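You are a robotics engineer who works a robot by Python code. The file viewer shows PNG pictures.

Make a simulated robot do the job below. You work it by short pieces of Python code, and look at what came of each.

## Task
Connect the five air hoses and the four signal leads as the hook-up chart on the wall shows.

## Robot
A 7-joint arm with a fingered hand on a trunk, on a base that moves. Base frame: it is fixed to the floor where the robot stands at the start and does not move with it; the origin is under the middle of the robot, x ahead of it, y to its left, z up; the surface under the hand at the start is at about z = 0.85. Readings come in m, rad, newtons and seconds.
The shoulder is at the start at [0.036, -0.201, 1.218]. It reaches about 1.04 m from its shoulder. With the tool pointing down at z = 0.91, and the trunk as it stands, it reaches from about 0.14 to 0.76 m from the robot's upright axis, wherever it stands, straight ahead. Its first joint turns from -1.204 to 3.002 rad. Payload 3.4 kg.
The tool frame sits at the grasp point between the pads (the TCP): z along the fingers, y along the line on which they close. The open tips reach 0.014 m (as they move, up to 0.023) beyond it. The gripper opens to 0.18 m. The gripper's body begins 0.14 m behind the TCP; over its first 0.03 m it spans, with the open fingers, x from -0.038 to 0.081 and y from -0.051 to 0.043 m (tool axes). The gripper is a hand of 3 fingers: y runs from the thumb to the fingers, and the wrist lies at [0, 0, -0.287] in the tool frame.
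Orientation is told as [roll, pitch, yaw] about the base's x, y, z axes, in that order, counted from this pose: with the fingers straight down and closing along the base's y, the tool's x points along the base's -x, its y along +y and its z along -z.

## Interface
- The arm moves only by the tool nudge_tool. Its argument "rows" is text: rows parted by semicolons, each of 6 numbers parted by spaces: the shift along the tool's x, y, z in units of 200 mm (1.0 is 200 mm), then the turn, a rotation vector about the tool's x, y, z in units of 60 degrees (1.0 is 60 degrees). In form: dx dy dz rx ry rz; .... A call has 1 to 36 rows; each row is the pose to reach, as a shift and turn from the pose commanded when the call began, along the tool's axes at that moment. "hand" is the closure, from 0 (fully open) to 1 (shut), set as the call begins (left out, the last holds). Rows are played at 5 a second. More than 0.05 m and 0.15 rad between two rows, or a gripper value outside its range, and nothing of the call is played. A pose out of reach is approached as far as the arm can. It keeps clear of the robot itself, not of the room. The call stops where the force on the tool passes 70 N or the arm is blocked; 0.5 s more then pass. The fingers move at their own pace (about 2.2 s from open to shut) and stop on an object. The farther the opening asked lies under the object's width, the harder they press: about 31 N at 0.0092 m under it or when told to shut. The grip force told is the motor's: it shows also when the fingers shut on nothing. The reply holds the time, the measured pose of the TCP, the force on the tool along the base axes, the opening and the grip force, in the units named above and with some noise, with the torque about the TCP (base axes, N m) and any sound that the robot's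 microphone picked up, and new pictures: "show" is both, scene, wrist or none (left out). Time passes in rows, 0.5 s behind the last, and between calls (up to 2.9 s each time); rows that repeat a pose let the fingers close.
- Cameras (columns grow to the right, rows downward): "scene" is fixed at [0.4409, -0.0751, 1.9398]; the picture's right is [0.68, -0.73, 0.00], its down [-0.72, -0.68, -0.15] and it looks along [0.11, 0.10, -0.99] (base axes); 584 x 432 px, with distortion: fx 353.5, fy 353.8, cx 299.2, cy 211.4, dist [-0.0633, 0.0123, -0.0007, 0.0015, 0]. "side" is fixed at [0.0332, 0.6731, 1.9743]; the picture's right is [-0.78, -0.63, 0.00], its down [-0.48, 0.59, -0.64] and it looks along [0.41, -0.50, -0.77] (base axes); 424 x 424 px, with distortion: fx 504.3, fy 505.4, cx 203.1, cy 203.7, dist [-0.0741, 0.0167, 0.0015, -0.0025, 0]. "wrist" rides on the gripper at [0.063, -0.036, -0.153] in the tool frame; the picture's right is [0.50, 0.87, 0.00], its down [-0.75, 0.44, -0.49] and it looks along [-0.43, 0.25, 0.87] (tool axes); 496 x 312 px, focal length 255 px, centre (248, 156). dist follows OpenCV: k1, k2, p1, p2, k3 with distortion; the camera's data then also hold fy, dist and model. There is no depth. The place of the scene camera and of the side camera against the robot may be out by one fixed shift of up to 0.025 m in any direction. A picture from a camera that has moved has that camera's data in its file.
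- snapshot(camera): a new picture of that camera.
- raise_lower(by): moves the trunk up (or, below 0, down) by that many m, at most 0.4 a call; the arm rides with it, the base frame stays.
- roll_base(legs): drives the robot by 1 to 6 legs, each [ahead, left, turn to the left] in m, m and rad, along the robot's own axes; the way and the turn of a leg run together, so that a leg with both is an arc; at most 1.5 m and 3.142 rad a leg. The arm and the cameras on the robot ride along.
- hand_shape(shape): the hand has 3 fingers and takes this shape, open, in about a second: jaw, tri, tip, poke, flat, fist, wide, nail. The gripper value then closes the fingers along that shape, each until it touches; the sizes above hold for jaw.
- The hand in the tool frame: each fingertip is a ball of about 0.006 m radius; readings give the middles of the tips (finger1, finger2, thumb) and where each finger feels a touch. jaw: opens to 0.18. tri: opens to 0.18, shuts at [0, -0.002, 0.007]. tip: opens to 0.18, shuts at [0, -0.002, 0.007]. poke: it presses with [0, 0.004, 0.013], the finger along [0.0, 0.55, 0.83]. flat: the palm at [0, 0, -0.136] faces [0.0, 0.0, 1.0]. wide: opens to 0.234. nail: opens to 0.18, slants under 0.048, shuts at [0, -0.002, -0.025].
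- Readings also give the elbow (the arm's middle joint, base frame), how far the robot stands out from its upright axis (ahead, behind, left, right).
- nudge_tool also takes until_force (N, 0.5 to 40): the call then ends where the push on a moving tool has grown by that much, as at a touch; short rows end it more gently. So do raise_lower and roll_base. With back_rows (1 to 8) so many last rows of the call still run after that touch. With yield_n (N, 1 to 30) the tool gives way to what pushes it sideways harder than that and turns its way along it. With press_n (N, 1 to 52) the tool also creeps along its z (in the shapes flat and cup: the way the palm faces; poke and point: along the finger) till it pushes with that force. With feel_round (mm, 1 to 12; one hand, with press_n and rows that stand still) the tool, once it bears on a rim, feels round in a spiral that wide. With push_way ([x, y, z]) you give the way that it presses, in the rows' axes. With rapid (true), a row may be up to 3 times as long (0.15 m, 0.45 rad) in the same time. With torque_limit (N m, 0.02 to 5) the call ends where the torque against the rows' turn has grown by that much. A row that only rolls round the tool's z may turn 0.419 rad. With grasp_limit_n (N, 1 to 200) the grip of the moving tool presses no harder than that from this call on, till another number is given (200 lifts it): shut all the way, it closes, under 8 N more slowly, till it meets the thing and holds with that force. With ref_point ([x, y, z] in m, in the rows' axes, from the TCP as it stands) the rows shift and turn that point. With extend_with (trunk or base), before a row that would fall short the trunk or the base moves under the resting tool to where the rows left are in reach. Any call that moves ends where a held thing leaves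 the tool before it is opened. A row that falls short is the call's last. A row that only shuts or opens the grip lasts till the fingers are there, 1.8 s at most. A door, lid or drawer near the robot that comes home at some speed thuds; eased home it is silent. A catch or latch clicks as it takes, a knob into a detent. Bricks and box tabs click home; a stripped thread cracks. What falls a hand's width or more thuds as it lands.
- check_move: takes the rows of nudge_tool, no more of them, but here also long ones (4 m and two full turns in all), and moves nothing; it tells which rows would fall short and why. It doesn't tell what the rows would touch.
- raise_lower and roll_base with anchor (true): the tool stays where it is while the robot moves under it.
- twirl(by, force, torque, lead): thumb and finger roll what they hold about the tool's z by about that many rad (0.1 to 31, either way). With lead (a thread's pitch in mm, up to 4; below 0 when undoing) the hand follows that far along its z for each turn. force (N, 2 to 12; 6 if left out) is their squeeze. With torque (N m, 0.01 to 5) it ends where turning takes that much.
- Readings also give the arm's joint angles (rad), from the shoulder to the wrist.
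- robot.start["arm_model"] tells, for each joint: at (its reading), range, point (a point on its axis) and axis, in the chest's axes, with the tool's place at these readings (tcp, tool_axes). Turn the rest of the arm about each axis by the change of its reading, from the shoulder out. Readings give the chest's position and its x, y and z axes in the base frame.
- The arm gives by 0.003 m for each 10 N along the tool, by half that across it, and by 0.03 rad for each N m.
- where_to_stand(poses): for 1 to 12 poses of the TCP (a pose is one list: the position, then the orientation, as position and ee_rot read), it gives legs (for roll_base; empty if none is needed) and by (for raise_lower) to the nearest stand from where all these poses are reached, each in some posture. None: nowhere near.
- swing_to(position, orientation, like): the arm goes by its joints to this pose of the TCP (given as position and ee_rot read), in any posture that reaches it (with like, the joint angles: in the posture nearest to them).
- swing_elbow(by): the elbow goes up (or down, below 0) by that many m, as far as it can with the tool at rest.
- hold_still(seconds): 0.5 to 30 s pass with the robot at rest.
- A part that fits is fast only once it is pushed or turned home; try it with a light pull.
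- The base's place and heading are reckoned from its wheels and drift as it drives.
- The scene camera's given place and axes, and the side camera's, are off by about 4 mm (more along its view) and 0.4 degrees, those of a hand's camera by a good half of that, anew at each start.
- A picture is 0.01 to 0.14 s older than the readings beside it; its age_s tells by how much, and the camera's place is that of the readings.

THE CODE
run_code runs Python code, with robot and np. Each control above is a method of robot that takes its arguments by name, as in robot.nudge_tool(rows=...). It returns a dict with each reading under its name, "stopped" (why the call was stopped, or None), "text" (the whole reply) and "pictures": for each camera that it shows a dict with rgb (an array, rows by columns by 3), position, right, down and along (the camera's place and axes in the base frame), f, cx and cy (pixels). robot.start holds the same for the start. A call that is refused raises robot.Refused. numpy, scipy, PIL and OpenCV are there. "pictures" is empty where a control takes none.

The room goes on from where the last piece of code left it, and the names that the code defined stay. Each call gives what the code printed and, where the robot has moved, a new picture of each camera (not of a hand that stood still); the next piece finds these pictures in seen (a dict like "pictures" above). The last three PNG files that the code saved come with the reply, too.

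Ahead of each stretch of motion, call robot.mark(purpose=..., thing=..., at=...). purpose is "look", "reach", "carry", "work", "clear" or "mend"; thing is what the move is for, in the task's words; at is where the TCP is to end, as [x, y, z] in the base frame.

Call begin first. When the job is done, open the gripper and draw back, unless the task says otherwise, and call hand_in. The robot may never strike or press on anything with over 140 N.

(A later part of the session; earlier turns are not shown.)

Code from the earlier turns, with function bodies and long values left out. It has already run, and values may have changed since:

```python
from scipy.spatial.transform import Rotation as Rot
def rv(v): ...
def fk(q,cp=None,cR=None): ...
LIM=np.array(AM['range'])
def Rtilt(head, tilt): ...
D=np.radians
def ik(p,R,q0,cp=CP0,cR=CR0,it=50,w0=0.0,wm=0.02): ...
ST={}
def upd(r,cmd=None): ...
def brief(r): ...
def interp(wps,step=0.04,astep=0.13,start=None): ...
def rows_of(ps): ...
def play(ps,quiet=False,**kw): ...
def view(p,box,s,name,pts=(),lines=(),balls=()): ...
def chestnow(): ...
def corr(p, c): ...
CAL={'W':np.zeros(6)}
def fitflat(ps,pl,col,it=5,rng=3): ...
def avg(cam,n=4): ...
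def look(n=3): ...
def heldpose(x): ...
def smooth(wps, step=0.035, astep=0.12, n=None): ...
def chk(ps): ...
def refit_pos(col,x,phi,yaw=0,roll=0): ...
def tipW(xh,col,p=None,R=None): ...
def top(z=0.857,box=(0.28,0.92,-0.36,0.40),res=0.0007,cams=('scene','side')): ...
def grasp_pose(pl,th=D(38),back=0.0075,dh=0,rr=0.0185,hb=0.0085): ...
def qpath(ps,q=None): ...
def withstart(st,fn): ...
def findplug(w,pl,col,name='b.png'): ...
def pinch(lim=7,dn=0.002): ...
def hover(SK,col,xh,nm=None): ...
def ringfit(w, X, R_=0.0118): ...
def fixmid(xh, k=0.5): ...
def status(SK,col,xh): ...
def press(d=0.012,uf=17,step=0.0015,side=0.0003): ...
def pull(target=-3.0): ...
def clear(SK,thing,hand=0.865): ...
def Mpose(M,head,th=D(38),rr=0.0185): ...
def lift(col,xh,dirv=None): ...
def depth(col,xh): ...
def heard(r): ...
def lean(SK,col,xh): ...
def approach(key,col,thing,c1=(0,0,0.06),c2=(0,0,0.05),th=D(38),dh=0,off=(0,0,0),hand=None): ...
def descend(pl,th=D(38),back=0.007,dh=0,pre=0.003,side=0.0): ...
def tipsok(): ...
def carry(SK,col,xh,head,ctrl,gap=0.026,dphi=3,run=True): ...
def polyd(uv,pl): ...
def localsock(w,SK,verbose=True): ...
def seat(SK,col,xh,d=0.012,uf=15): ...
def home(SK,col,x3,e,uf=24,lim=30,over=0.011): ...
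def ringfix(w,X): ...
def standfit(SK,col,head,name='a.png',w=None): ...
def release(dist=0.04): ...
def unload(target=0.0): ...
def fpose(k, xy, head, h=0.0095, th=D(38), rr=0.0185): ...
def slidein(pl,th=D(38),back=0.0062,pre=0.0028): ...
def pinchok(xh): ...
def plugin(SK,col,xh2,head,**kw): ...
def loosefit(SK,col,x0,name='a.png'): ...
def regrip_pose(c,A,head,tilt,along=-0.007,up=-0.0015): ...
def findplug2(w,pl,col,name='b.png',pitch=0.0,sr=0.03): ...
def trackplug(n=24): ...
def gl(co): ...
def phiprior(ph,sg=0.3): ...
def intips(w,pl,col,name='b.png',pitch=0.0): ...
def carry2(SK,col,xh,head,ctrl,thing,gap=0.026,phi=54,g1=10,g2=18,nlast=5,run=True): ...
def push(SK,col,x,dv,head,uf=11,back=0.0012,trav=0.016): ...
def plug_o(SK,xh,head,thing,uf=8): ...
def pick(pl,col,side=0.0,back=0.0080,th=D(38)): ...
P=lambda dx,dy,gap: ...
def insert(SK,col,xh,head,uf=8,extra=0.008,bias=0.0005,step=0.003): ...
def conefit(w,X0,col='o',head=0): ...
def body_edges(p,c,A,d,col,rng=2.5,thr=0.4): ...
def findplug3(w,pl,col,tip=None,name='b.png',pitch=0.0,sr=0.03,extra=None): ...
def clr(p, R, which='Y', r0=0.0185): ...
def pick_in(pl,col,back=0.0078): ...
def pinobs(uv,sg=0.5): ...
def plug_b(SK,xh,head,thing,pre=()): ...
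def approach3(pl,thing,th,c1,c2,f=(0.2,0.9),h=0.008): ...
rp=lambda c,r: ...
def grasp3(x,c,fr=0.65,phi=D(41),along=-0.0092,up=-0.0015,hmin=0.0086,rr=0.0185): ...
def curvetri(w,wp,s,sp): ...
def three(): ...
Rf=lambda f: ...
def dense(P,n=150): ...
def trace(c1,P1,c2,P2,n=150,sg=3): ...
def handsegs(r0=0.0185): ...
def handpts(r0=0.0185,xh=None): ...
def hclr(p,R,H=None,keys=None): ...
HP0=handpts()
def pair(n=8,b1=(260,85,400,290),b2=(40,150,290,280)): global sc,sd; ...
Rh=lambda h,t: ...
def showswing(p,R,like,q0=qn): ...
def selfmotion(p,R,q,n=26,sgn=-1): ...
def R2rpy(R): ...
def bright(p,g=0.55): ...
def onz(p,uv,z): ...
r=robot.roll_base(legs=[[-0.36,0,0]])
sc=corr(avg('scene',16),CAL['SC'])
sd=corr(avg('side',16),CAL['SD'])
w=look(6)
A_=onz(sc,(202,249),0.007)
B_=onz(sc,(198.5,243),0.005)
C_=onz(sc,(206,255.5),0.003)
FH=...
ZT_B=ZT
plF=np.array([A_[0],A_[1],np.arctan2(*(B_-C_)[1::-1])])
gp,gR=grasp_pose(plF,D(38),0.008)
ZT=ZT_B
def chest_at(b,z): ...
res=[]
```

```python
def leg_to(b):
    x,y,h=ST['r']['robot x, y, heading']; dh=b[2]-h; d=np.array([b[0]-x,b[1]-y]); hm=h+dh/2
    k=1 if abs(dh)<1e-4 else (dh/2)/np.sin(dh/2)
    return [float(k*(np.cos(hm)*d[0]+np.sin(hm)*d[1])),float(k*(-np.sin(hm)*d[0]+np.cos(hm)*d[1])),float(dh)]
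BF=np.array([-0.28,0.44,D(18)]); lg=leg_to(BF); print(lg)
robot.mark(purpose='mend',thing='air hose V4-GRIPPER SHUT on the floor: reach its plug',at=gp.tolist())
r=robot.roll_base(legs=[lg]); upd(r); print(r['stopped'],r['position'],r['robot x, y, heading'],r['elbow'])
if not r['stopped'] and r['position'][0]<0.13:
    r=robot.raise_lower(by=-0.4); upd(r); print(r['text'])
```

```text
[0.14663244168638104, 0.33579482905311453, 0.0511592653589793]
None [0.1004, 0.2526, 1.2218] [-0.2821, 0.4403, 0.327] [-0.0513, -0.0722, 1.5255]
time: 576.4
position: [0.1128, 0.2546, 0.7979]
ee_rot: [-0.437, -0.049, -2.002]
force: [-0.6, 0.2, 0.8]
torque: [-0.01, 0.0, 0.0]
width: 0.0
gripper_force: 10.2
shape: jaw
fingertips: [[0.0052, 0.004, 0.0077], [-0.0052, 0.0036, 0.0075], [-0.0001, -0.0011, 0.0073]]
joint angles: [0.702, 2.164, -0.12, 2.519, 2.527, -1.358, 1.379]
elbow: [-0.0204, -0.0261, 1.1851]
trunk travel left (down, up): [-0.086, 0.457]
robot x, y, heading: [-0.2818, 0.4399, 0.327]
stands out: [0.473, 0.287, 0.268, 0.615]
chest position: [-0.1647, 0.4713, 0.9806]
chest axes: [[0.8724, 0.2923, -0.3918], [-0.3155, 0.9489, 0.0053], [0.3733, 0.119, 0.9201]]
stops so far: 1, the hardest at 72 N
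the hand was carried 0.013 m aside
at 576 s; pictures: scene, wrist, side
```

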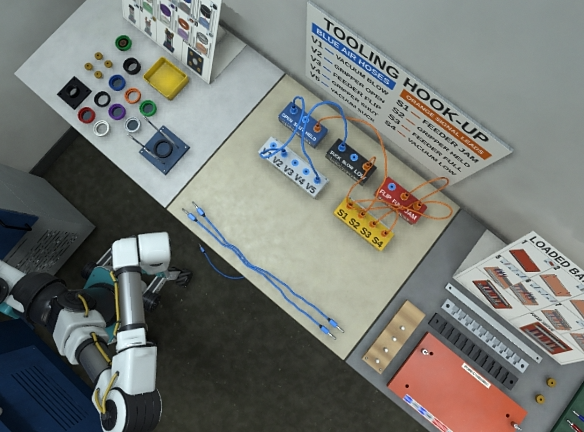

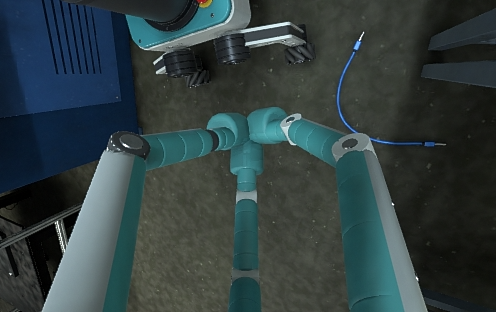

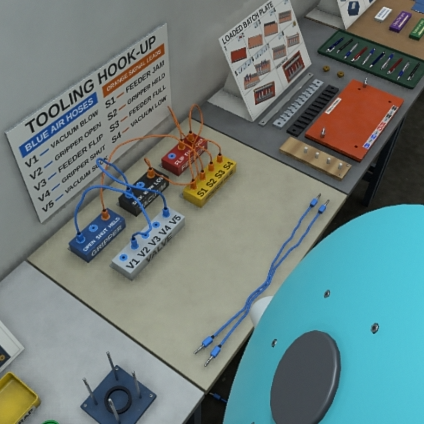

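```python
w=look(8); view(bright(w,0.6),(270,0,496,180),5,'a.png')
for nm,u in (('plug',(358,45)),('pin',(363,33)),('hose',(351,58)),('leg1',(430,45)),('leg2',(423,72)),('wheel',(300,52)),('farplug',(429,144))): print(nm,onz(w,u,0.007 if nm!='wheel' else 0.05).round(3))
plF=np.r_[onz(w,(358,45),0.007)[:2],D(75)]
def gpF(pl,th=D(38),back=0.008):
    p,R=grasp_pose(pl,th,back); return p-[0,0,ZT],R
gp,gR=gpF(plF); hv=gp-gR[:,2]*0.05+[0,0,0.012]
v=Rot.from_matrix(ST['cR'].T@gR).as_rotvec(); Rf=lambda f,R0=ST['cR'].copy(),v=v:R0@rv(v*f)
ps=smooth([(np.array([0.11,0.24,0.6]),Rf(0.2)),(np.array([0.12,0.28,0.35]),Rf(0.8)),(hv+[0,0,0.10],gR)],step=0.04)
print(len(ps),robot.check_move(rows=rows_of(ps))['text'])
for (p,R),(q,e,m,el) in list(zip(ps,qpath(ps)))[::2]: print(p.round(3),(p-R[:,2]*0.287).round(3),np.round(q,2),round(float(np.max(np.abs(e))),4),np.round(el,2))
```

```text
plug [0.144 0.372 0.007]
pin [0.15  0.407 0.007]
hose [0.133 0.333 0.007]
leg1 [0.336 0.39  0.007]
leg2 [0.342 0.316 0.007]
wheel [-0.026  0.333  0.05 ]
farplug [0.425 0.107 0.007]
17 would fall short: row 12, 13, 14, 15, 16, 17 (row 12: joint 1 at its end (1 is at the shoulder); short by 0.009 m and 0.017 rad; another posture of the arm reaches the last pose; with extend_with the robot looks for a place from which the rows are in reach)
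fingertips at the last pose, as now bent (base frame): [[0.14, 0.336, 0.161], [0.13, 0.339, 0.161], [0.136, 0.342, 0.165]]
[0.112 0.254 0.779] [0.226 0.21  1.039] [ 0.58  2.34 -0.2   2.51  2.57 -1.17  1.2 ] 0.0 [-0.01  0.02  1.24]
[0.112 0.252 0.699] [0.22  0.186 0.957] [ 0.25  2.52 -0.32  2.51  2.67 -0.74  1.  ] 0.0 [0.06 0.09 1.27]
[0.113 0.255 0.62 ] [0.209 0.163 0.874] [ 0.1   2.32 -0.41  2.51  2.4  -0.53  1.23] 0.0 [0.1  0.05 1.21]
[0.115 0.261 0.541] [0.193 0.144 0.791] [-0.18  2.2  -0.38  2.44  2.31 -0.27  1.34] 0.0 [0.15 0.04 1.14]
[0.118 0.271 0.462] [0.172 0.132 0.707] [-0.53  2.08 -0.24  2.33  2.17 -0.06  1.51] 0.0 [0.18 0.02 1.06]
[0.121 0.284 0.383] [0.147 0.128 0.623] [-0.99  2.03  0.07  2.19  2.07  0.14  1.68] 0.0 [0.19 0.02 0.97]
[0.125 0.3   0.305] [0.123 0.134 0.539] [-1.15  2.05  0.12  2.07  1.77  0.32  2.07] 0.07 [0.26 0.13 0.95]
[0.13  0.319 0.228] [0.101 0.148 0.457] [-1.15  1.98  0.22  1.97  1.76  0.3   2.12] 0.1759 [0.25 0.12 0.95]
[0.134 0.335 0.171] [0.088 0.165 0.397] [-1.15  1.86  0.32  1.97  1.78  0.16  2.09] 0.2231 [0.23 0.07 0.95]
at 576 s; pictures: scene, wrist, side, a.png
```

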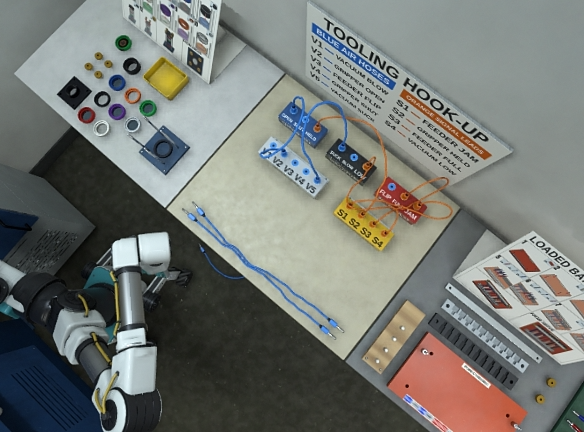

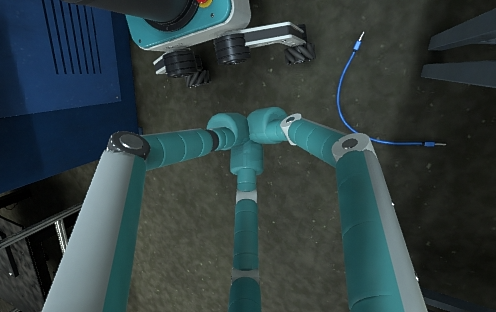

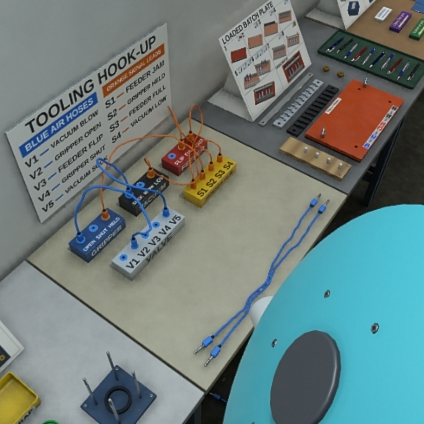

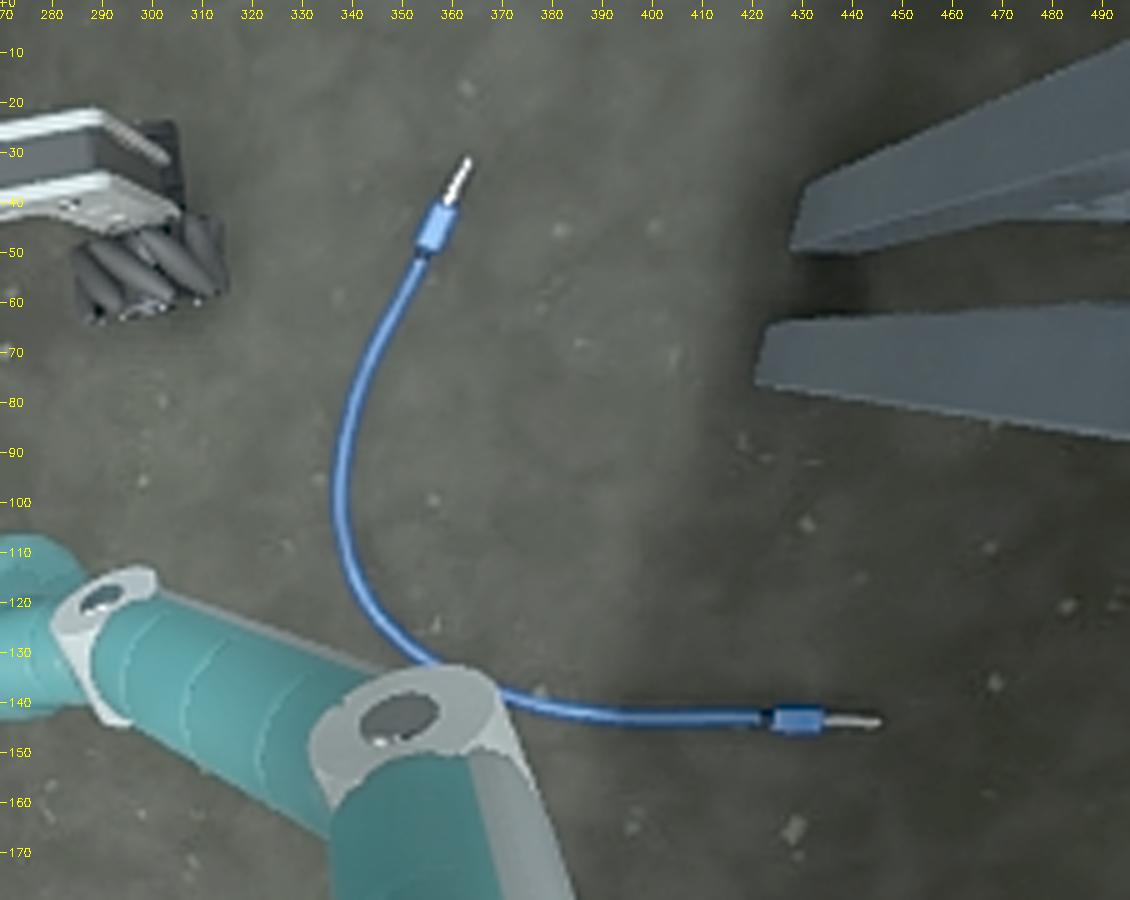

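```python
cp_,cR_=chestnow(); qn=np.array(ST['r']['joint angles'])
def chest_bow(theta):
    x,y,h=ST['r']['robot x, y, heading']; Rb=rv([0,0,h]); piv=cp_-cR_[:,2]*0.31; Rc=Rb@rv([0,theta,0]); return piv+Rc[:,2]*0.31,Rc
for thb in (0.40,0.6,0.72,0.87):
    cp,cR=chest_bow(thb); print('bow',thb,cp.round(3))
    for q0 in ([0.8,0.5,-0.8,1.0,1.7,-0.4,1.6],[0.8,0.4,0,1.0,1.0,-0.6,1.5],[0.8,0.6,-1.3,1.0,-1.6,-0.5,-0.2],[0.8,0.4,0,1.0,-1.5,0.6,-1.5]):
        q,e,m,el=ik(gp,gR,q0,cp,cR,it=60,wm=0.005); print('   ',q.round(2),round(e,4),el.round(2))
pS=hv+[0,0,0.25]
q1=showswing(pS,gR,np.array([0.3,0.6,-0.3,1.6,1.5,-0.4,1.6]),qn)
```

```text
bow 0.4 [-0.166  0.473  0.981]
    [ 0.4   0.2  -0.06  0.57  1.53 -0.7   0.95] 0.0081 [0.01 0.25 0.61]
    [ 0.48  0.2  -0.01  0.41  1.55 -0.72  0.83] 0.0074 [0.01 0.25 0.6 ]
    [ 0.7   0.24 -1.69  0.06 -2.86 -0.74  0.51] 0.0281 [0.05 0.2  0.63]
    [ 0.49  0.17 -0.49  0.03 -0.7   0.72 -2.86] 0.0133 [-0.01  0.26  0.6 ]
bow 0.6 [-0.115  0.491  0.951]
    [ 0.41  0.45 -0.54  0.96  1.88 -0.45  1.14] 0.0 [-0.03  0.15  0.59]
    [ 0.33  0.23 -0.05  0.97  1.39 -0.69  1.18] 0.0 [-0.07  0.21  0.57]
    [ 0.91  0.5  -1.98  0.55 -2.31 -0.6   0.15] 0.0 [0.11 0.19 0.6 ]
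    [ 0.39  0.19  0.04  0.5  -1.38  0.74 -2.6 ] 0.0 [-0.06  0.22  0.57]
bow 0.72 [-0.087  0.5    0.928]
    [ 0.42  0.54 -0.59  1.17  1.83 -0.35  1.27] 0.0 [-0.02  0.12  0.59]
    [ 0.31  0.25 -0.04  1.17  1.33 -0.69  1.28] 0.0 [-0.09  0.19  0.56]
    [ 1.01  0.63 -1.89  0.78 -2.27 -0.53 -0.02] 0.0 [0.13 0.16 0.6 ]
    [ 0.36  0.21  0.03  0.73 -1.41  0.72 -2.47] 0.0 [-0.08  0.21  0.56]
bow 0.87 [-0.056  0.511  0.895]
    [ 0.47  0.67 -0.68  1.39  1.74 -0.21  1.46] 0.0 [-0.    0.09  0.58]
    [ 0.31  0.26 -0.02  1.38  1.26 -0.69  1.38] 0.0 [-0.11  0.18  0.55]
    [ 1.09  0.77 -1.78  1.01 -2.21 -0.47 -0.2 ] 0.0 [0.15 0.12 0.59]
    [ 0.34  0.25  0.02  0.97 -1.44  0.69 -2.36] 0.0 [-0.1   0.19  0.54]
target q [-0.35  0.81 -0.21  2.08  0.92 -0.57  2.37] err 0.0
   [0.11  0.262 0.801] z [-0.4   0.13 -0.91] thumb side 154 elbow [-0.02 -0.02  1.19]
   [0.161 0.285 0.751] z [-0.34  0.23 -0.91] thumb side 150 elbow [ 0.03 -0.04  1.13]
   [0.202 0.308 0.694] z [-0.29  0.33 -0.9 ] thumb side 144 elbow [ 0.06 -0.05  1.07]
   [0.231 0.329 0.633] z [-0.23  0.44 -0.87] thumb side 136 elbow [ 0.07 -0.06  1.  ]
   [0.245 0.344 0.569] z [-0.16  0.52 -0.84] thumb side 126 elbow [ 0.06 -0.06  0.93]
   [0.244 0.351 0.502] z [-0.08  0.59 -0.81] thumb side 115 elbow [ 0.02 -0.06  0.87]
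   [0.226 0.351 0.436] z [ 0.01  0.62 -0.79] thumb side 102 elbow [-0.02 -0.05  0.81]
   [0.189 0.345 0.374] z [ 0.09  0.62 -0.78] thumb side 89 elbow [-0.08 -0.04  0.78]
   [0.134 0.335 0.321] z [ 0.16  0.59 -0.79] thumb side 75 elbow [-0.15 -0.02  0.75]
at 576 s; pictures: none, as the robot has not moved
```

```python
def swingcheck(p,R,like,q0):
    q1,e,m,el=ik(p,R,like,cp_,cR_,it=60,wm=0.003); mx=0; mb=9
    x,y,h=ST['r']['robot x, y, heading']; Rb=rv([0,0,h])
    for t in np.linspace(0,1,25):
        P,Rr,pts,_=fk(q0+(q1-q0)*t,cp_,cR_); X=P+HP0[0][:,:3]@Rr.T; rad=HP0[0][:,3]
        fa=np.linspace(pts[3],pts[5],10); X=np.vstack([X,fa]); rad=np.r_[rad,np.full(10,0.06)]
        lo=X[:,2]-rad<0.90
        if lo.any(): mx=max(mx,(X[lo,0]+rad[lo]).max())
        L=(X-[x,y,0])@Rb; d=np.maximum(np.maximum(np.abs(L[:,0])-0.27,np.abs(L[:,1])-0.25),L[:,2]-0.35)-rad; d2=np.hypot(L[:,0],L[:,1])-0.12-rad; mb=min(mb,d.min(),d2.min())
    return q1.round(2).tolist(),round(e,4),round(mx,3),round(mb,3)
for p in ((0.05,0.15,0.5),(0.03,0.2,0.45),(0.0,0.15,0.45),(0.06,0.22,0.4),(0.05,0.1,0.4),(0.08,0.15,0.35)):
    for hd,tl in ((100,25),(80,30)):
        for lk in ([0.3,0.9,-0.5,1.9,1.5,-0.5,1.9],):
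            print(p,hd,swingcheck(np.array(p),Rh(hd,tl),np.array(lk),qn))
```

```text
(0.05, 0.15, 0.5) 100 ([-0.11, 2.13, -1.06, 2.46, 1.55, 0.23, 1.94], np.float64(0.0), np.float64(0.301), np.float64(0.13))
(0.05, 0.15, 0.5) 80 ([-0.13, 2.08, -1.18, 2.44, 1.53, 0.5, 2.15], np.float64(0.0), np.float64(0.301), np.float64(0.128))
(0.03, 0.2, 0.45) 100 ([0.92, 1.84, -1.98, 2.4, 0.53, -0.18, 2.7], np.float64(0.0), np.float64(0.302), np.float64(0.08))
(0.03, 0.2, 0.45) 80 ([-0.99, 0.6, 0.53, 2.45, 1.21, -0.89, 1.97], np.float64(0.0), np.float64(0.324), np.float64(0.079))
(0.0, 0.15, 0.45) 100 ([-0.17, 1.95, -0.99, 2.4, 2.09, 0.19, 1.36], np.float64(0.0), np.float64(0.301), np.float64(0.094))
(0.0, 0.15, 0.45) 80 ([-0.35, 1.92, -1.05, 2.38, 1.69, 0.55, 1.92], np.float64(0.0), np.float64(0.305), np.float64(0.089))
(0.06, 0.22, 0.4) 100 ([0.69, 1.66, -1.74, 2.25, 0.35, -0.17, 2.97], np.float64(0.0), np.float64(0.323), np.float64(0.045))
(0.06, 0.22, 0.4) 80 ([-1.06, 1.06, 0.26, 2.32, 0.93, -0.41, 2.41], np.float64(0.0), np.float64(0.334), np.float64(0.042))
(0.05, 0.1, 0.4) 100 ([-0.43, 1.9, -0.84, 2.15, 1.34, 0.27, 2.09], np.float64(0.0), np.float64(0.331), np.float64(0.119))
(0.05, 0.1, 0.4) 80 ([-0.59, 1.87, -0.81, 2.12, 1.44, 0.56, 2.25], np.float64(0.0), np.float64(0.33), np.float64(0.108))
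(0.08, 0.15, 0.35) 100 ([-0.24, 1.63, -0.8, 2.07, 1.06, -0.05, 2.31], np.float64(0.0), np.float64(0.346), np.float64(0.101))
(0.08, 0.15, 0.35) 80 ([-0.69, 1.68, -0.42, 2.08, 1.64, 0.24, 2.05], np.float64(0.0), np.float64(0.341), np.float64(0.073))
at 576 s; pictures: none, as the robot has not moved
```

```python
xb,yb,hb_=ST['r']['robot x, y, heading']; Rb=rv([0,0,hb_]); HPs=HP0[0][::4]
def armclr(q,cp,cR):
    P,Rr,pts,_=fk(q,cp,cR); X=np.vstack([P+HPs[:,:3]@Rr.T,np.linspace(pts[3],pts[5],7),np.linspace(pts[1],pts[3],5),pts[6][None]]); rad=np.r_[HPs[:,3],np.full(7,0.06),np.full(5,0.07),0.06]
    edge=0.305-0.053*X[:,1]; dt=np.hypot(np.maximum(edge-X[:,0],0),np.maximum(X[:,2]-0.86,0))-rad
    L=(X-[xb,yb,0])@Rb; d=np.maximum(np.maximum(np.abs(L[:,0])-0.27,np.abs(L[:,1])-0.25),L[:,2]-0.35)-rad
    return dt.min(),d.min(),(X[:,0]-rad).min(),P,Rr
print(armclr(qn,cp_,cR_)[:3])
qg=ik(hv+[0,0,0.10],gR,[0.3,0.45,-0.4,1.2,1.6,-0.5,1.4],cp_,cR_,it=60,wm=0.005); print(qg)
qg=qg[0]; rng=np.random.default_rng(0); best=[]
for k in range(400):
    q1=qn+(qg-qn)*rng.uniform(0.55,0.9)+rng.normal(0,[0.35,0.12,0.35,0.25,0.3,0.2,0.2])
    if (q1<LIM[:,0]+0.15).any() or (q1>LIM[:,1]-0.15).any() or q1[1]>1.2: continue
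    C=np.array([armclr(qn+(q1-qn)*t,cp_,cR_)[:3] for t in np.linspace(0.1,1,10)]); P,Rr=armclr(q1,cp_,cR_)[3:]
    best.append((round(min(C[:,0].min(),C[:,1].min()),3),C.min(0).round(3).tolist(),q1.round(2).tolist(),P.round(3).tolist(),Rr[:,2].round(2).tolist()))
for b in sorted(best,reverse=True)[:8]: print(b)
```

```text
(np.float64(0.09631922697115364), np.float64(0.4325282351323087), np.float64(-0.1573555780722673))
(array([-0.02508717,  0.68512456, -0.4851712 ,  1.57483838,  1.24946085, -0.41045211,  1.95178934]), np.float64(5.3544816604720396e-09), np.float64(0.9384316225304881), array([-0.10962784,  0.0403976 ,  0.68235522]))
(np.float64(-0.01), [-0.01, 0.427, -0.157], [0.07, 1.18, 0.74, 1.94, 1.16, -0.92, 1.86], [0.587, 0.056, 0.889], [0.87, 0.25, -0.43])
(np.float64(-0.01), [-0.01, 0.413, -0.157], [1.07, 1.0, 0.08, 1.61, 1.16, -0.92, 2.03], [0.709, 0.152, 1.01], [0.89, 0.43, -0.16])
(np.float64(-0.01), [-0.01, 0.412, -0.157], [1.11, 1.03, -0.48, 2.31, 1.81, -0.69, 1.71], [0.33, 0.619, 0.932], [-0.0, 0.99, -0.16])
(np.float64(-0.01), [-0.01, 0.396, -0.157], [0.62, 1.08, 0.47, 2.11, 1.14, -0.89, 1.87], [0.567, 0.21, 1.076], [0.87, 0.49, -0.04])
(np.float64(-0.01), [-0.01, 0.394, -0.157], [0.96, 1.0, -0.06, 1.99, 1.62, -0.64, 1.89], [0.566, 0.427, 1.03], [0.52, 0.85, 0.06])
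(np.float64(-0.01), [-0.01, 0.381, -0.157], [1.09, 0.89, -0.22, 2.3, 1.12, -0.47, 1.75], [0.433, 0.537, 1.151], [0.38, 0.87, 0.31])
(np.float64(-0.016), [-0.016, 0.382, -0.157], [0.49, 1.07, 0.29, 2.03, 1.89, -0.71, 1.86], [0.523, 0.363, 0.925], [0.5, 0.87, -0.06])
(np.float64(-0.022), [-0.022, 0.423, -0.157], [0.97, 1.12, -0.28, 1.92, 1.9, -0.66, 1.81], [0.551, 0.453, 0.91], [0.4, 0.91, -0.13])
at 576 s; pictures: none, as the robot has not moved
```

```python
P1,R1=np.array([-0.02,0.10,0.50]),Rh(115,26)
ps=smooth([(np.array([0.07,0.15,0.74]),Rh(145,25)),(np.array([0.0,0.10,0.63]),Rh(130,26)),(P1,R1)],step=0.04)
c=robot.check_move(rows=rows_of(ps))['text']; print(len(ps),c)
for (p,R),(q,e,m,el) in list(zip(ps,qpath(ps)))[::2]: print(p.round(3),np.round(q,2),round(float(np.max(np.abs(e))),4),np.round(el,2),np.round(armclr(q,cp_,cR_)[:3],3))
if c.startswith('every'):
    r=play(ps,hand=0.865,grasp_limit_n=12); print(r['elbow'],r['chest position'])
```

```text
11 would fall short: row 2, 3, 4, 5, 6, 7, 8 (row 2: joint 2, 4 at its end (1 is at the shoulder); short by 0.01 m and 0.017 rad; another posture of the arm reaches the last pose; with extend_with the robot looks for a place from which the rows are in reach)
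fingertips at the last pose, as now bent (base frame): [[-0.016, 0.103, 0.489], [-0.025, 0.099, 0.489], [-0.022, 0.105, 0.493]]
[0.106 0.24  0.79 ] [ 0.66  2.37 -0.26  2.51  2.59 -1.21  1.16] 0.0 [-0.04  0.02  1.24] [ 0.1    0.421 -0.157]
[0.077 0.186 0.745] [ 0.56  2.57 -0.6   2.51  2.65 -0.96  0.82] 0.0068 [-0.04  0.07  1.29] [ 0.101  0.376 -0.157]
[0.045 0.145 0.69 ] [ 0.42  2.57 -0.86  2.51  2.67 -0.71  0.63] 0.0039 [-0.    0.08  1.28] [ 0.121  0.319 -0.157]
[0.015 0.118 0.626] [ 0.47  2.4  -1.13  2.51  2.45 -0.55  0.75] 0.0 [-0.    0.02  1.24] [ 0.149  0.256 -0.157]
[-0.008  0.103  0.555] [ 0.44  2.21 -1.31  2.43  2.36 -0.37  0.79] 0.0 [ 0.02 -0.02  1.18] [ 0.188  0.186 -0.157]
[-0.02  0.1   0.5 ] [ 0.49  2.05 -1.46  2.36  2.25 -0.25  0.91] 0.0 [ 0.02 -0.05  1.12] [ 0.212  0.153 -0.157]
at 576 s; pictures: scene, wrist, side
```

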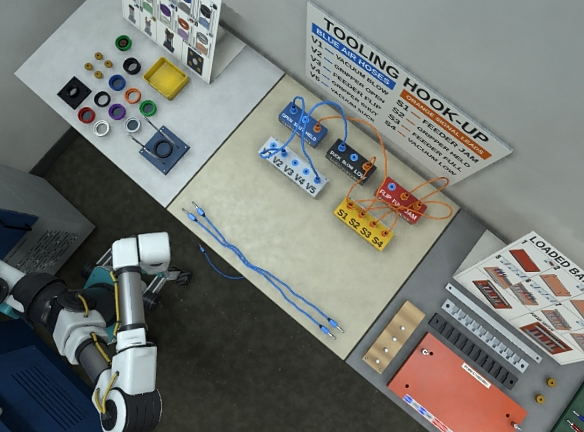

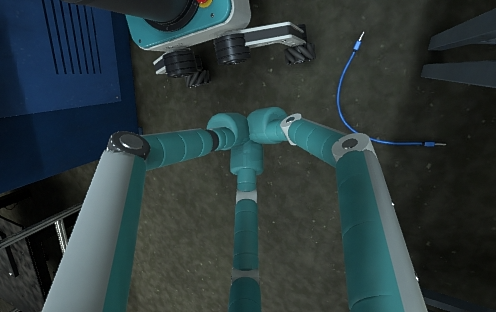

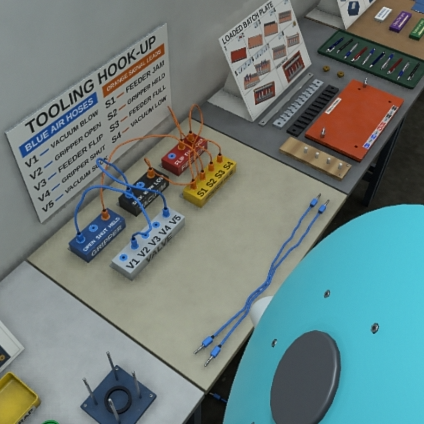

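```python
ps=smooth([(np.array([0.12,0.10,0.80]),Rh(148,25)),(np.array([0.02,-0.05,0.66]),Rh(135,26)),(np.array([-0.04,0.0,0.42]),Rh(105,28)),(np.array([0.07,0.20,0.28]),Rh(82,34)),(hv+[0,0,0.12],gR)],step=0.04)
c=robot.check_move(rows=rows_of(ps))['text']; print(len(ps),c)
for (p,R),(q,e,m,el) in list(zip(ps,qpath(ps))): print(p.round(3),np.round(q,2),round(float(np.max(np.abs(e))),4),np.round(el,2),np.round(armclr(q,cp_,cR_)[:3],3))
```

```text
23 every row is in reach
fingertips at the last pose, as now bent (base frame): [[0.14, 0.336, 0.181], [0.13, 0.339, 0.18], [0.136, 0.342, 0.185]]
[0.113 0.235 0.798] [ 0.83  2.15 -0.28  2.5   2.49 -1.41  1.33] 0.0 [-0.04 -0.04  1.17] [ 0.095  0.429 -0.157]
[0.11  0.196 0.791] [ 0.99  2.18 -0.5   2.48  2.44 -1.44  1.25] 0.0 [-0.07 -0.04  1.16] [ 0.099  0.422 -0.157]
[0.103 0.16  0.777] [ 1.11  2.22 -0.71  2.46  2.38 -1.46  1.17] 0.0 [-0.1  -0.05  1.15] [ 0.107  0.408 -0.172]
[0.093 0.127 0.757] [ 1.22  2.25 -0.9   2.44  2.3  -1.45  1.11] 0.0 [-0.13 -0.05  1.14] [ 0.104  0.388 -0.198]
[0.082 0.099 0.732] [ 1.29  2.28 -1.08  2.41  2.23 -1.43  1.07] 0.0 [-0.15 -0.06  1.13] [ 0.102  0.362 -0.219]
[0.07  0.077 0.702] [ 1.34  2.3  -1.24  2.38  2.16 -1.38  1.04] 0.0 [-0.16 -0.06  1.12] [ 0.106  0.332 -0.233]
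[0.058 0.06  0.668] [ 1.35  2.3  -1.39  2.35  2.1  -1.3   1.01] 0.0 [-0.17 -0.06  1.11] [ 0.113  0.298 -0.237]
[0.048 0.049 0.631] [ 1.33  2.29 -1.51  2.31  2.07 -1.18  1.  ] 0.0 [-0.16 -0.06  1.11] [ 0.12   0.261 -0.232]
[0.039 0.045 0.593] [ 1.29  2.25 -1.62  2.28  2.05 -1.05  0.99] 0.0 [-0.15 -0.06  1.11] [ 0.135  0.227 -0.217]
[0.033 0.047 0.554] [ 1.27  2.19 -1.72  2.23  2.05 -0.91  1.  ] 0.0 [-0.13 -0.07  1.1 ] [ 0.15   0.21  -0.198]
[0.03  0.055 0.515] [ 1.25  2.12 -1.82  2.19  2.07 -0.78  1.02] 0.0 [-0.11 -0.08  1.08] [ 0.163  0.187 -0.175]
[0.029 0.067 0.478] [ 1.23  2.03 -1.9   2.15  2.11 -0.64  1.04] 0.0 [-0.08 -0.08  1.06] [ 0.174  0.169 -0.157]
[0.031 0.083 0.442] [ 1.21  1.92 -1.96  2.1   2.18 -0.51  1.04] 0.0 [-0.05 -0.09  1.04] [ 0.179  0.155 -0.157]
[0.035 0.102 0.408] [ 1.19  1.82 -2.01  2.05  2.28 -0.39  1.02] 0.0 [-0.02 -0.09  1.01] [ 0.176  0.138 -0.157]
[0.041 0.125 0.375] [ 1.22  1.71 -2.08  1.99  2.44 -0.29  0.94] 0.0 [ 0.01 -0.08  0.98] [ 0.171  0.121 -0.157]
[0.05  0.149 0.345] [ 1.16  1.58 -2.06  1.9   2.77 -0.24  0.72] 0.0 [ 0.04 -0.07  0.95] [ 0.165  0.101 -0.157]
[0.06  0.175 0.317] [ 0.46  1.49 -1.35  1.85  2.81 -0.19  0.73] 0.0 [ 0.04 -0.07  0.91] [ 0.157  0.081 -0.157]
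[0.071 0.202 0.291] [ 0.16  1.4  -1.02  1.88  2.36 -0.11  1.18] 0.0 [ 0.03 -0.06  0.88] [ 0.148  0.06  -0.157]
[0.084 0.231 0.267] [ 0.32  1.32 -1.21  1.86  2.13 -0.03  1.45] 0.0 [ 0.03 -0.05  0.85] [ 0.137  0.038 -0.157]
[0.098 0.26  0.244] [ 0.52  1.24 -1.43  1.81  2.1   0.05  1.55] 0.0 [ 0.05 -0.04  0.82] [ 0.126  0.028 -0.157]
[0.112 0.29  0.222] [ 0.64  1.15 -1.55  1.75  2.11  0.1   1.6 ] 0.0 [ 0.06 -0.01  0.79] [ 0.114  0.018 -0.157]
[0.127 0.32  0.201] [ 0.71  1.06 -1.62  1.68  2.12  0.14  1.65] 0.0 [0.07 0.01 0.77] [ 0.101  0.007 -0.157]
[0.134 0.335 0.191] [ 0.74  1.02 -1.65  1.64  2.11  0.16  1.69] 0.0 [0.08 0.02 0.76] [ 0.095  0.003 -0.157]
at 576 s; pictures: scene, wrist, side
```

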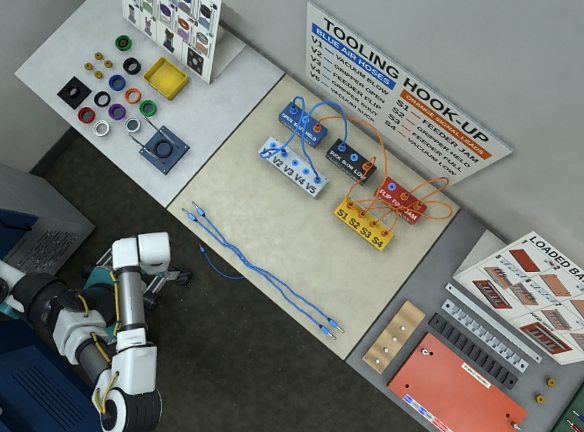

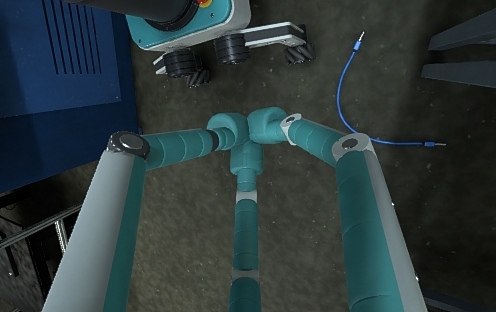

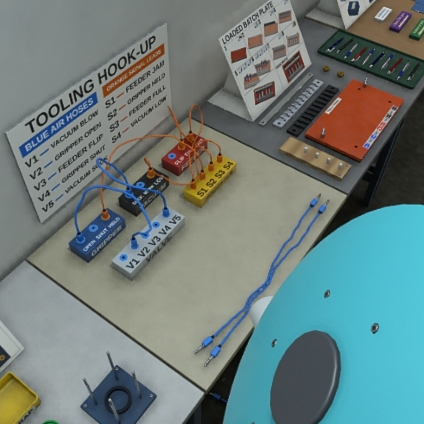

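```python
r=play(ps[:18],hand=0.865,grasp_limit_n=12); print(r['elbow'],r['chest position'],r['trunk travel left (down, up)'])
```

```text
t 581.1 stop None p [0.0725, 0.2037, 0.2898] rpy [-0.592, 0.008, 3.076] F [-0.2, 0.2, 0.0] T [-0.04, -0.01, 0.01] w 0.0229 gf 0.0
   tips [[0.0164, 0.0085, 0.0067], [-0.0169, 0.0098, 0.0081], [-0.0002, -0.0186, 0.0082]] q [0.618, 1.405, -1.496, 1.815, 2.88, -0.129, 0.721]
   > joints allow a turn about the tool's z of: [2.269, -4.887]
   > stops so far: 1, the hardest at 72 N
[0.0521, -0.0582, 0.8819] [-0.1643, 0.4698, 0.9795] [-0.086, 0.457]
at 581 s; pictures: scene, wrist, side
```

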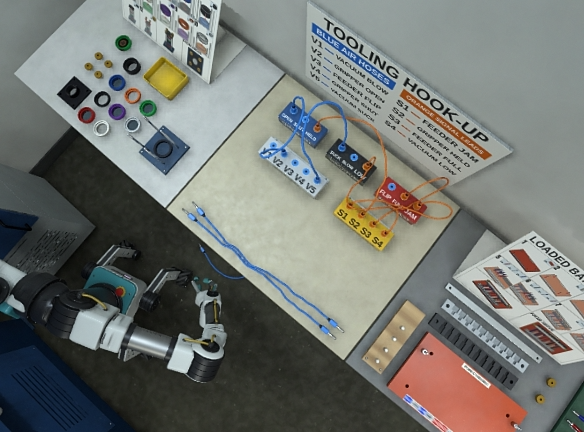

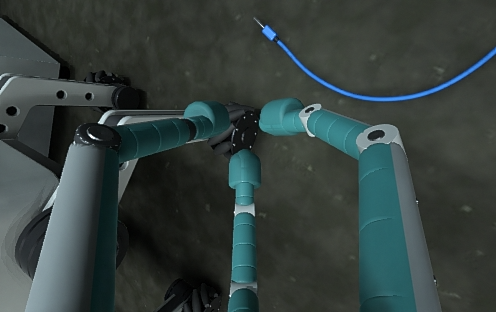

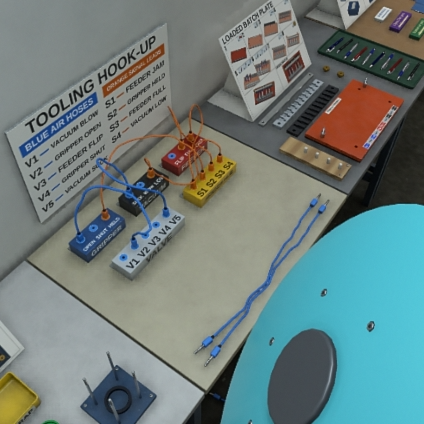

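```python
r=robot.raise_lower(by=-0.055); upd(r); brief(r); print(r['elbow'],r['chest position'],r['trunk travel left (down, up)'],r['stands out'])
cp_,cR_=chestnow(); w=look(8); view(bright(w,0.7),(200,0,330,110),8,'a.png')
ZT=0.0
```

```text
t 582.5 stop None p [0.0715, 0.2034, 0.2345] rpy [-0.594, 0.005, 3.07] F [-0.1, 0.7, 0.0] T [0.0, 0.02, -0.02] w 0.0229 gf 0.1
   tips [[0.0164, 0.0085, 0.0067], [-0.0169, 0.0098, 0.0081], [-0.0002, -0.0186, 0.0082]] q [-0.01, 1.395, -0.773, 1.913, 2.381, -0.093, 1.11]
   > stops so far: 1, the hardest at 72 N
[0.0305, -0.0654, 0.8267] [-0.1351, 0.4806, 0.9244] [-0.031, 0.512] [0.54, 0.287, 0.268, 0.656]
at 583 s; pictures: scene, wrist, side, a.png
```

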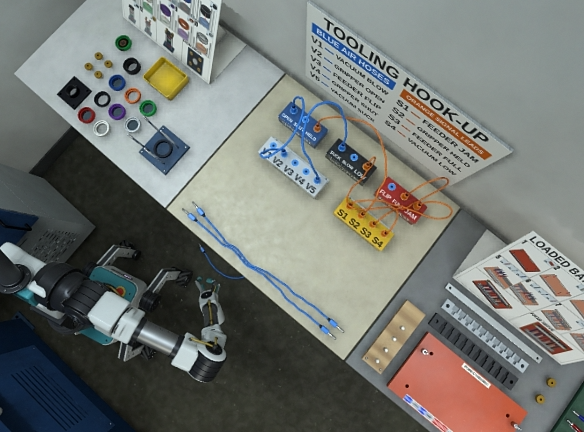

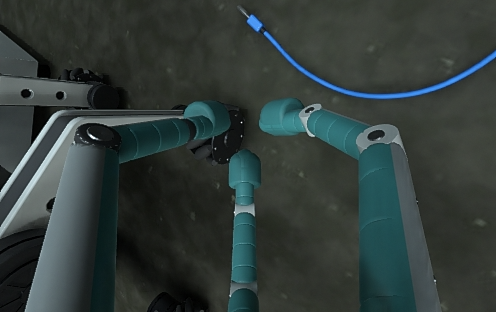

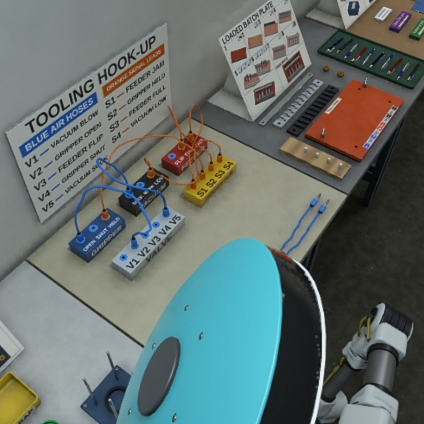

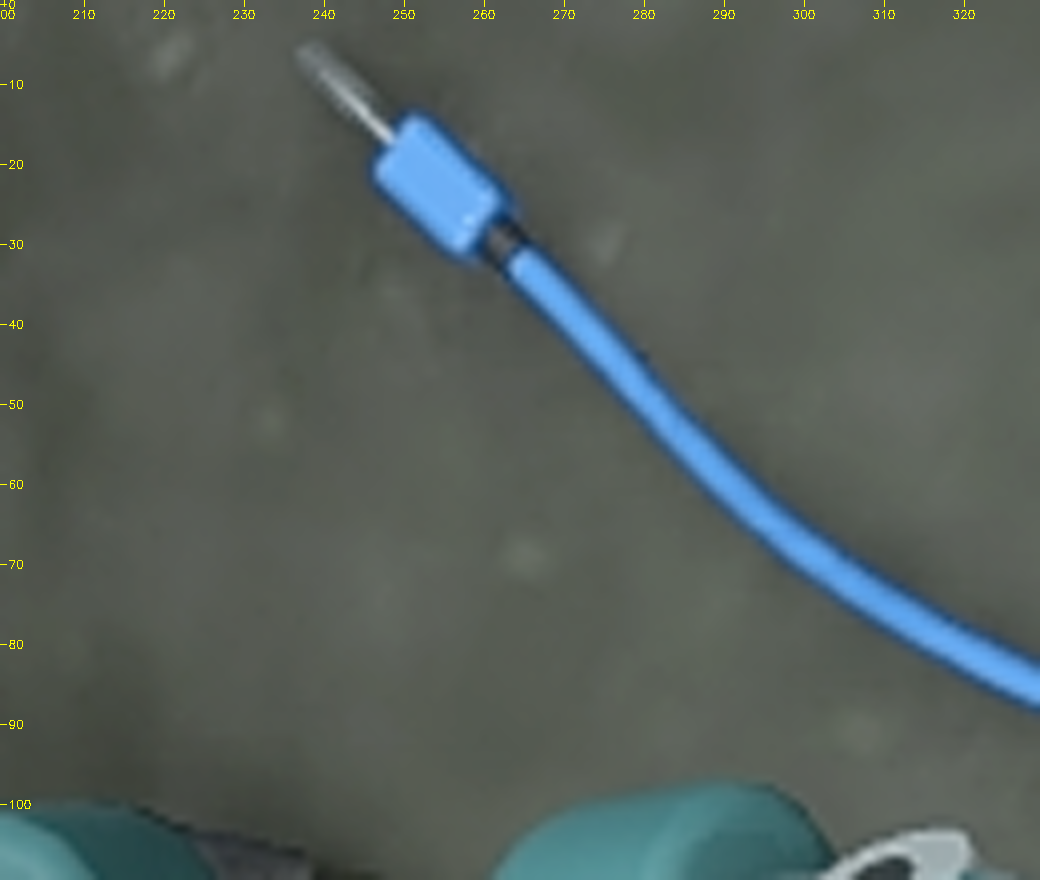

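```python
a0=onz(w,(254.5,22.5),0.007); a1=onz(w,(238.5,6.5),0.005); print(a0,np.degrees(np.arctan2(*(a1-a0)[1::-1])),np.linalg.norm(a1-a0))
plF=fitflat([w],np.r_[a0[:2],np.arctan2(*(a1-a0)[1::-1])],'b')
gp,gR=grasp_pose(plF,D(38),0.008); hv=gp-gR[:,2]*0.04+[0,0,0.010]
ps=smooth([(np.array([0.125,0.28,0.17]),gR),(hv+[0,0,0.04],gR),(hv,gR)],step=0.03)
c=robot.check_move(rows=rows_of(ps+interp([(gp,gR)],0.02,start=ps[-1])))['text']; print(c)
for (p,R),(q,e,m,el) in list(zip(ps,qpath(ps))): print(p.round(3),np.round(q,2),round(float(np.max(np.abs(e))),4),np.round(el,2),np.round(armclr(q,cp_,cR_)[:3],3))
if c.startswith('every'):
    robot.mark(purpose='mend',thing='air hose V4-GRIPPER SHUT on the floor: reach its plug',at=gp.tolist())
    r=play(ps+[ps[-1]]); w=look(8); view(bright(w,0.8),(170,50,330,200),6,'w.png')
```

```text
[0.14125965 0.37739205 0.007     ] 77.26905129336625 0.04112841143995673
fit [0.1409 0.3773 1.2107] deg 69.4 n 29 rms 0.7
every row is in reach
fingertips at the last pose, as now bent (base frame): [[0.154, 0.362, 0.006], [0.125, 0.374, 0.005], [0.147, 0.389, 0.023]]
[0.077 0.212 0.229] [-0.08  1.34 -0.69  1.91  2.18 -0.09  1.3 ] 0.0 [ 0.02 -0.06  0.81] [ 0.144  0.053 -0.128]
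[0.088 0.23  0.213] [ 0.05  1.3  -0.84  1.89  2.05 -0.03  1.47] 0.0 [ 0.02 -0.06  0.79] [ 0.137  0.041 -0.128]
[0.098 0.248 0.196] [ 0.23  1.26 -1.02  1.85  2.03  0.03  1.55] 0.0 [ 0.03 -0.05  0.77] [ 0.13   0.032 -0.129]
[0.107 0.266 0.178] [ 0.36  1.21 -1.16  1.81  2.05  0.08  1.57] 0.0 [ 0.04 -0.03  0.75] [ 0.125  0.023 -0.129]
[0.114 0.285 0.16 ] [ 0.45  1.15 -1.25  1.76  2.07  0.12  1.59] 0.0 [ 0.05 -0.02  0.73] [ 0.12   0.019 -0.129]
[0.12  0.302 0.141] [ 0.51  1.08 -1.31  1.7   2.07  0.14  1.61] 0.0 [ 0.05 -0.01  0.71] [ 0.115  0.008 -0.129]
[0.124 0.319 0.121] [ 0.54  1.02 -1.34  1.63  2.05  0.16  1.65] 0.0 [0.05 0.01 0.69] [ 0.112  0.001 -0.129]
[0.128 0.334 0.099] [ 0.55  0.94 -1.34  1.56  2.01  0.16  1.69] 0.0 [0.05 0.03 0.66] [ 0.109 -0.006 -0.129]
[0.129 0.345 0.074] [ 0.51  0.86 -1.28  1.46  1.9   0.13  1.76] 0.0 [0.03 0.05 0.64] [ 0.108 -0.002 -0.129]
[0.129 0.347 0.061] [ 0.44  0.81 -1.18  1.41  1.74  0.08  1.85] 0.0 [0.01 0.05 0.63] [ 0.107 -0.001 -0.129]
t 585.1 stop None p [0.1302, 0.3478, 0.0593] rpy [-0.663, 0.003, 2.782] F [0.0, 0.3, -0.2] T [0.01, -0.03, -0.03] w 0.0229 gf 0.1
   tips [[0.0164, 0.0085, 0.0067], [-0.0169, 0.0098, 0.0081], [-0.0002, -0.0186, 0.0082]] q [0.424, 0.798, -1.052, 1.367, 2.267, -0.031, 1.279]
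   > joints allow a turn about the tool's z of: [2.269, -5.236]
   > stops so far: 1, the hardest at 72 N
at 585 s; pictures: scene, wrist, side, w.png
```

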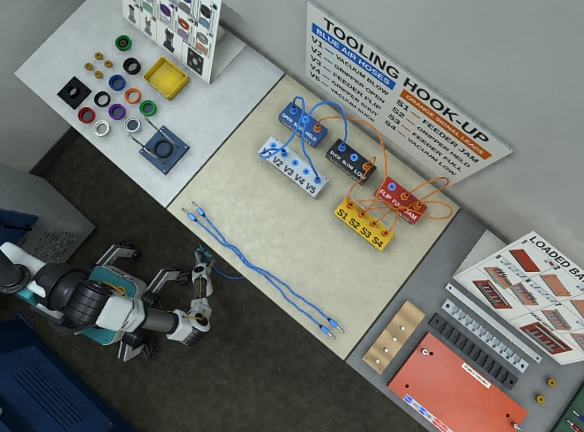

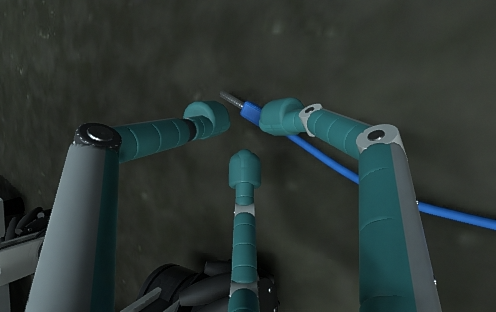

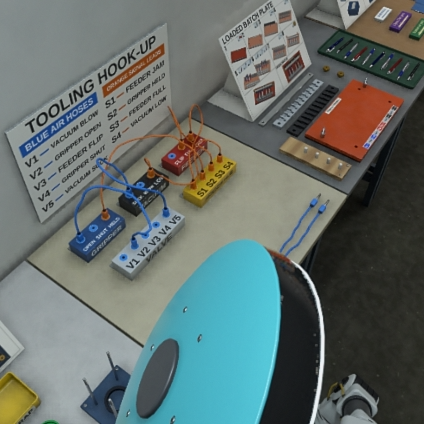

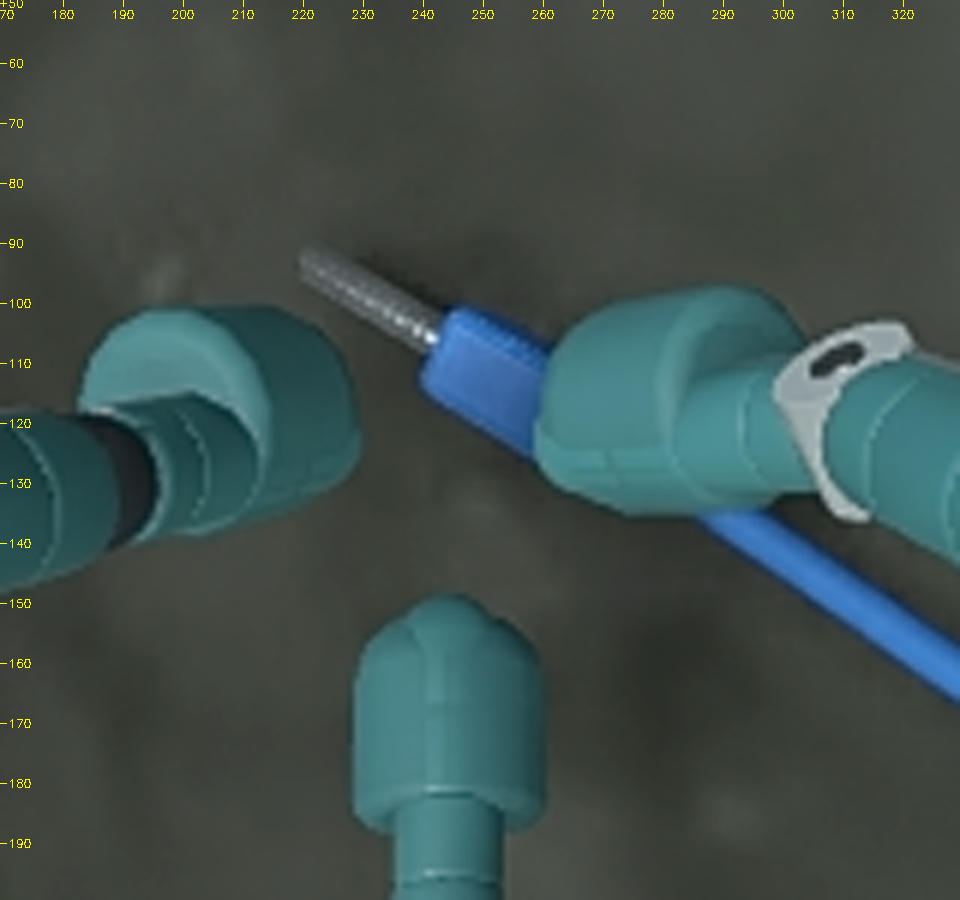

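```python
o=findplug3(w,np.r_[plF[:2],D(77)],'b',tip=np.array([221.6,93.2]),pitch=0.0,sr=0.03); x,c,A=o; print(x,c)
print('tip by this view',onz(w,(221.0,92.8),0.005),'by the last',a1)
```

```text
plug [0.1439 0.3756 0.0072] deg [78.   1.1 -0.5] n 77 rms 0.26
[ 0.1439098   0.37558197  1.36222283  0.01862912 -0.00879903] [0.1439098  0.37558197 0.00722879]
tip by this view [0.15253905 0.41836046 0.005     ] by the last [0.15031252 0.41746188 0.005     ]
at 585 s; pictures: b.png
```

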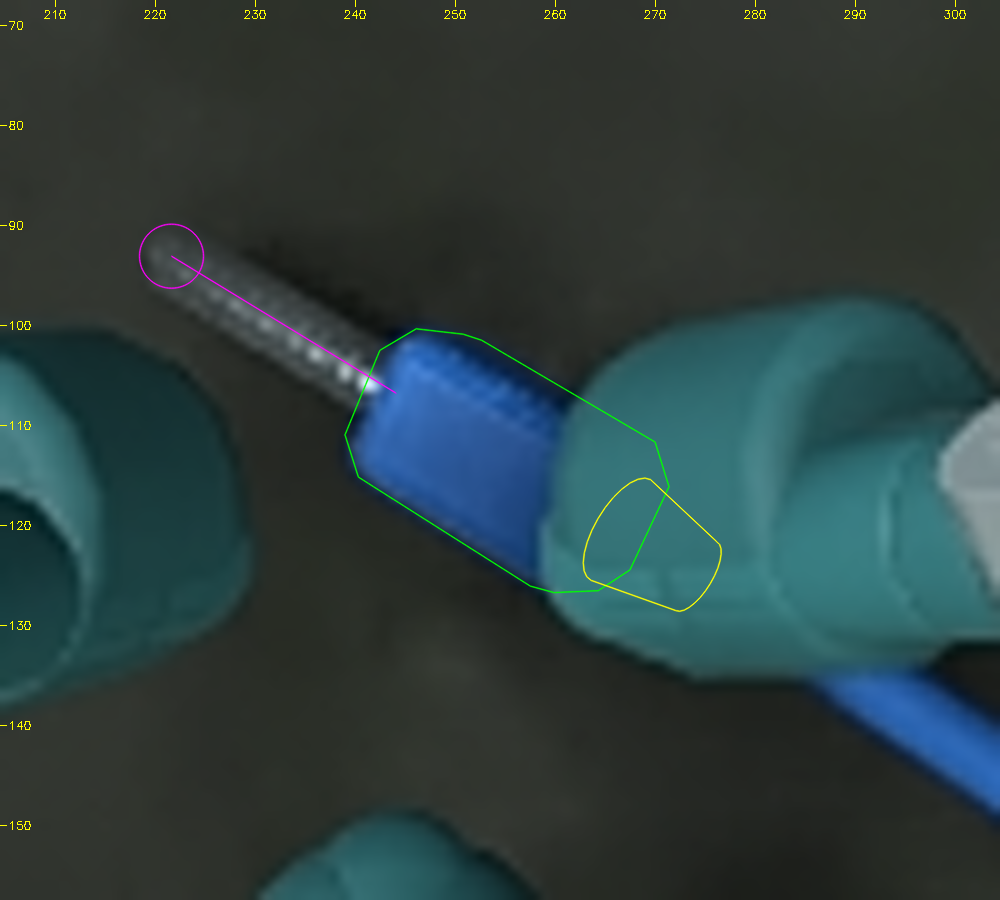

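```python
plF=np.r_[c[:2],x[2]]
w=descend(plF,back=0.0078,th=D(38)); plF,T=intips(w,plF,'b')
```

```text
t 587.4 stop None p [0.1409, 0.3671, 0.0171] rpy [-0.663, 0.006, 2.933] F [0.1, -1.4, 4.9] T [-0.03, -0.03, -0.02] w 0.0237 gf 0.1
   tips [[0.0155, 0.0076, 0.0064], [-0.0159, 0.0065, 0.0063], [-0.0002, -0.0186, 0.0082]] q [0.487, 0.642, -0.976, 1.105, 2.154, -0.258, 1.189]
   > touch: [[0.0131, 0.01, 0.0132], [-0.0137, 0.0101, 0.0134], -]
   > joints allow a turn about the tool's z of: [2.269, -4.363]
   > stops so far: 1, the hardest at 72 N
TCP err [-0.7 -0.9 -2. ] tips h [8.1, 8.7, 22.7]
plug [0.1419 0.3743 0.008 ] deg [76.7 -5.1 -0.8] n 93 rms 0.2
tips in plug frame [[-8.3, -16.8, 0.7], [-8.3, 14.6, 1.7], [14.2, -0.6, 13.6]]
at 587 s; pictures: scene, wrist, side, b.png
```

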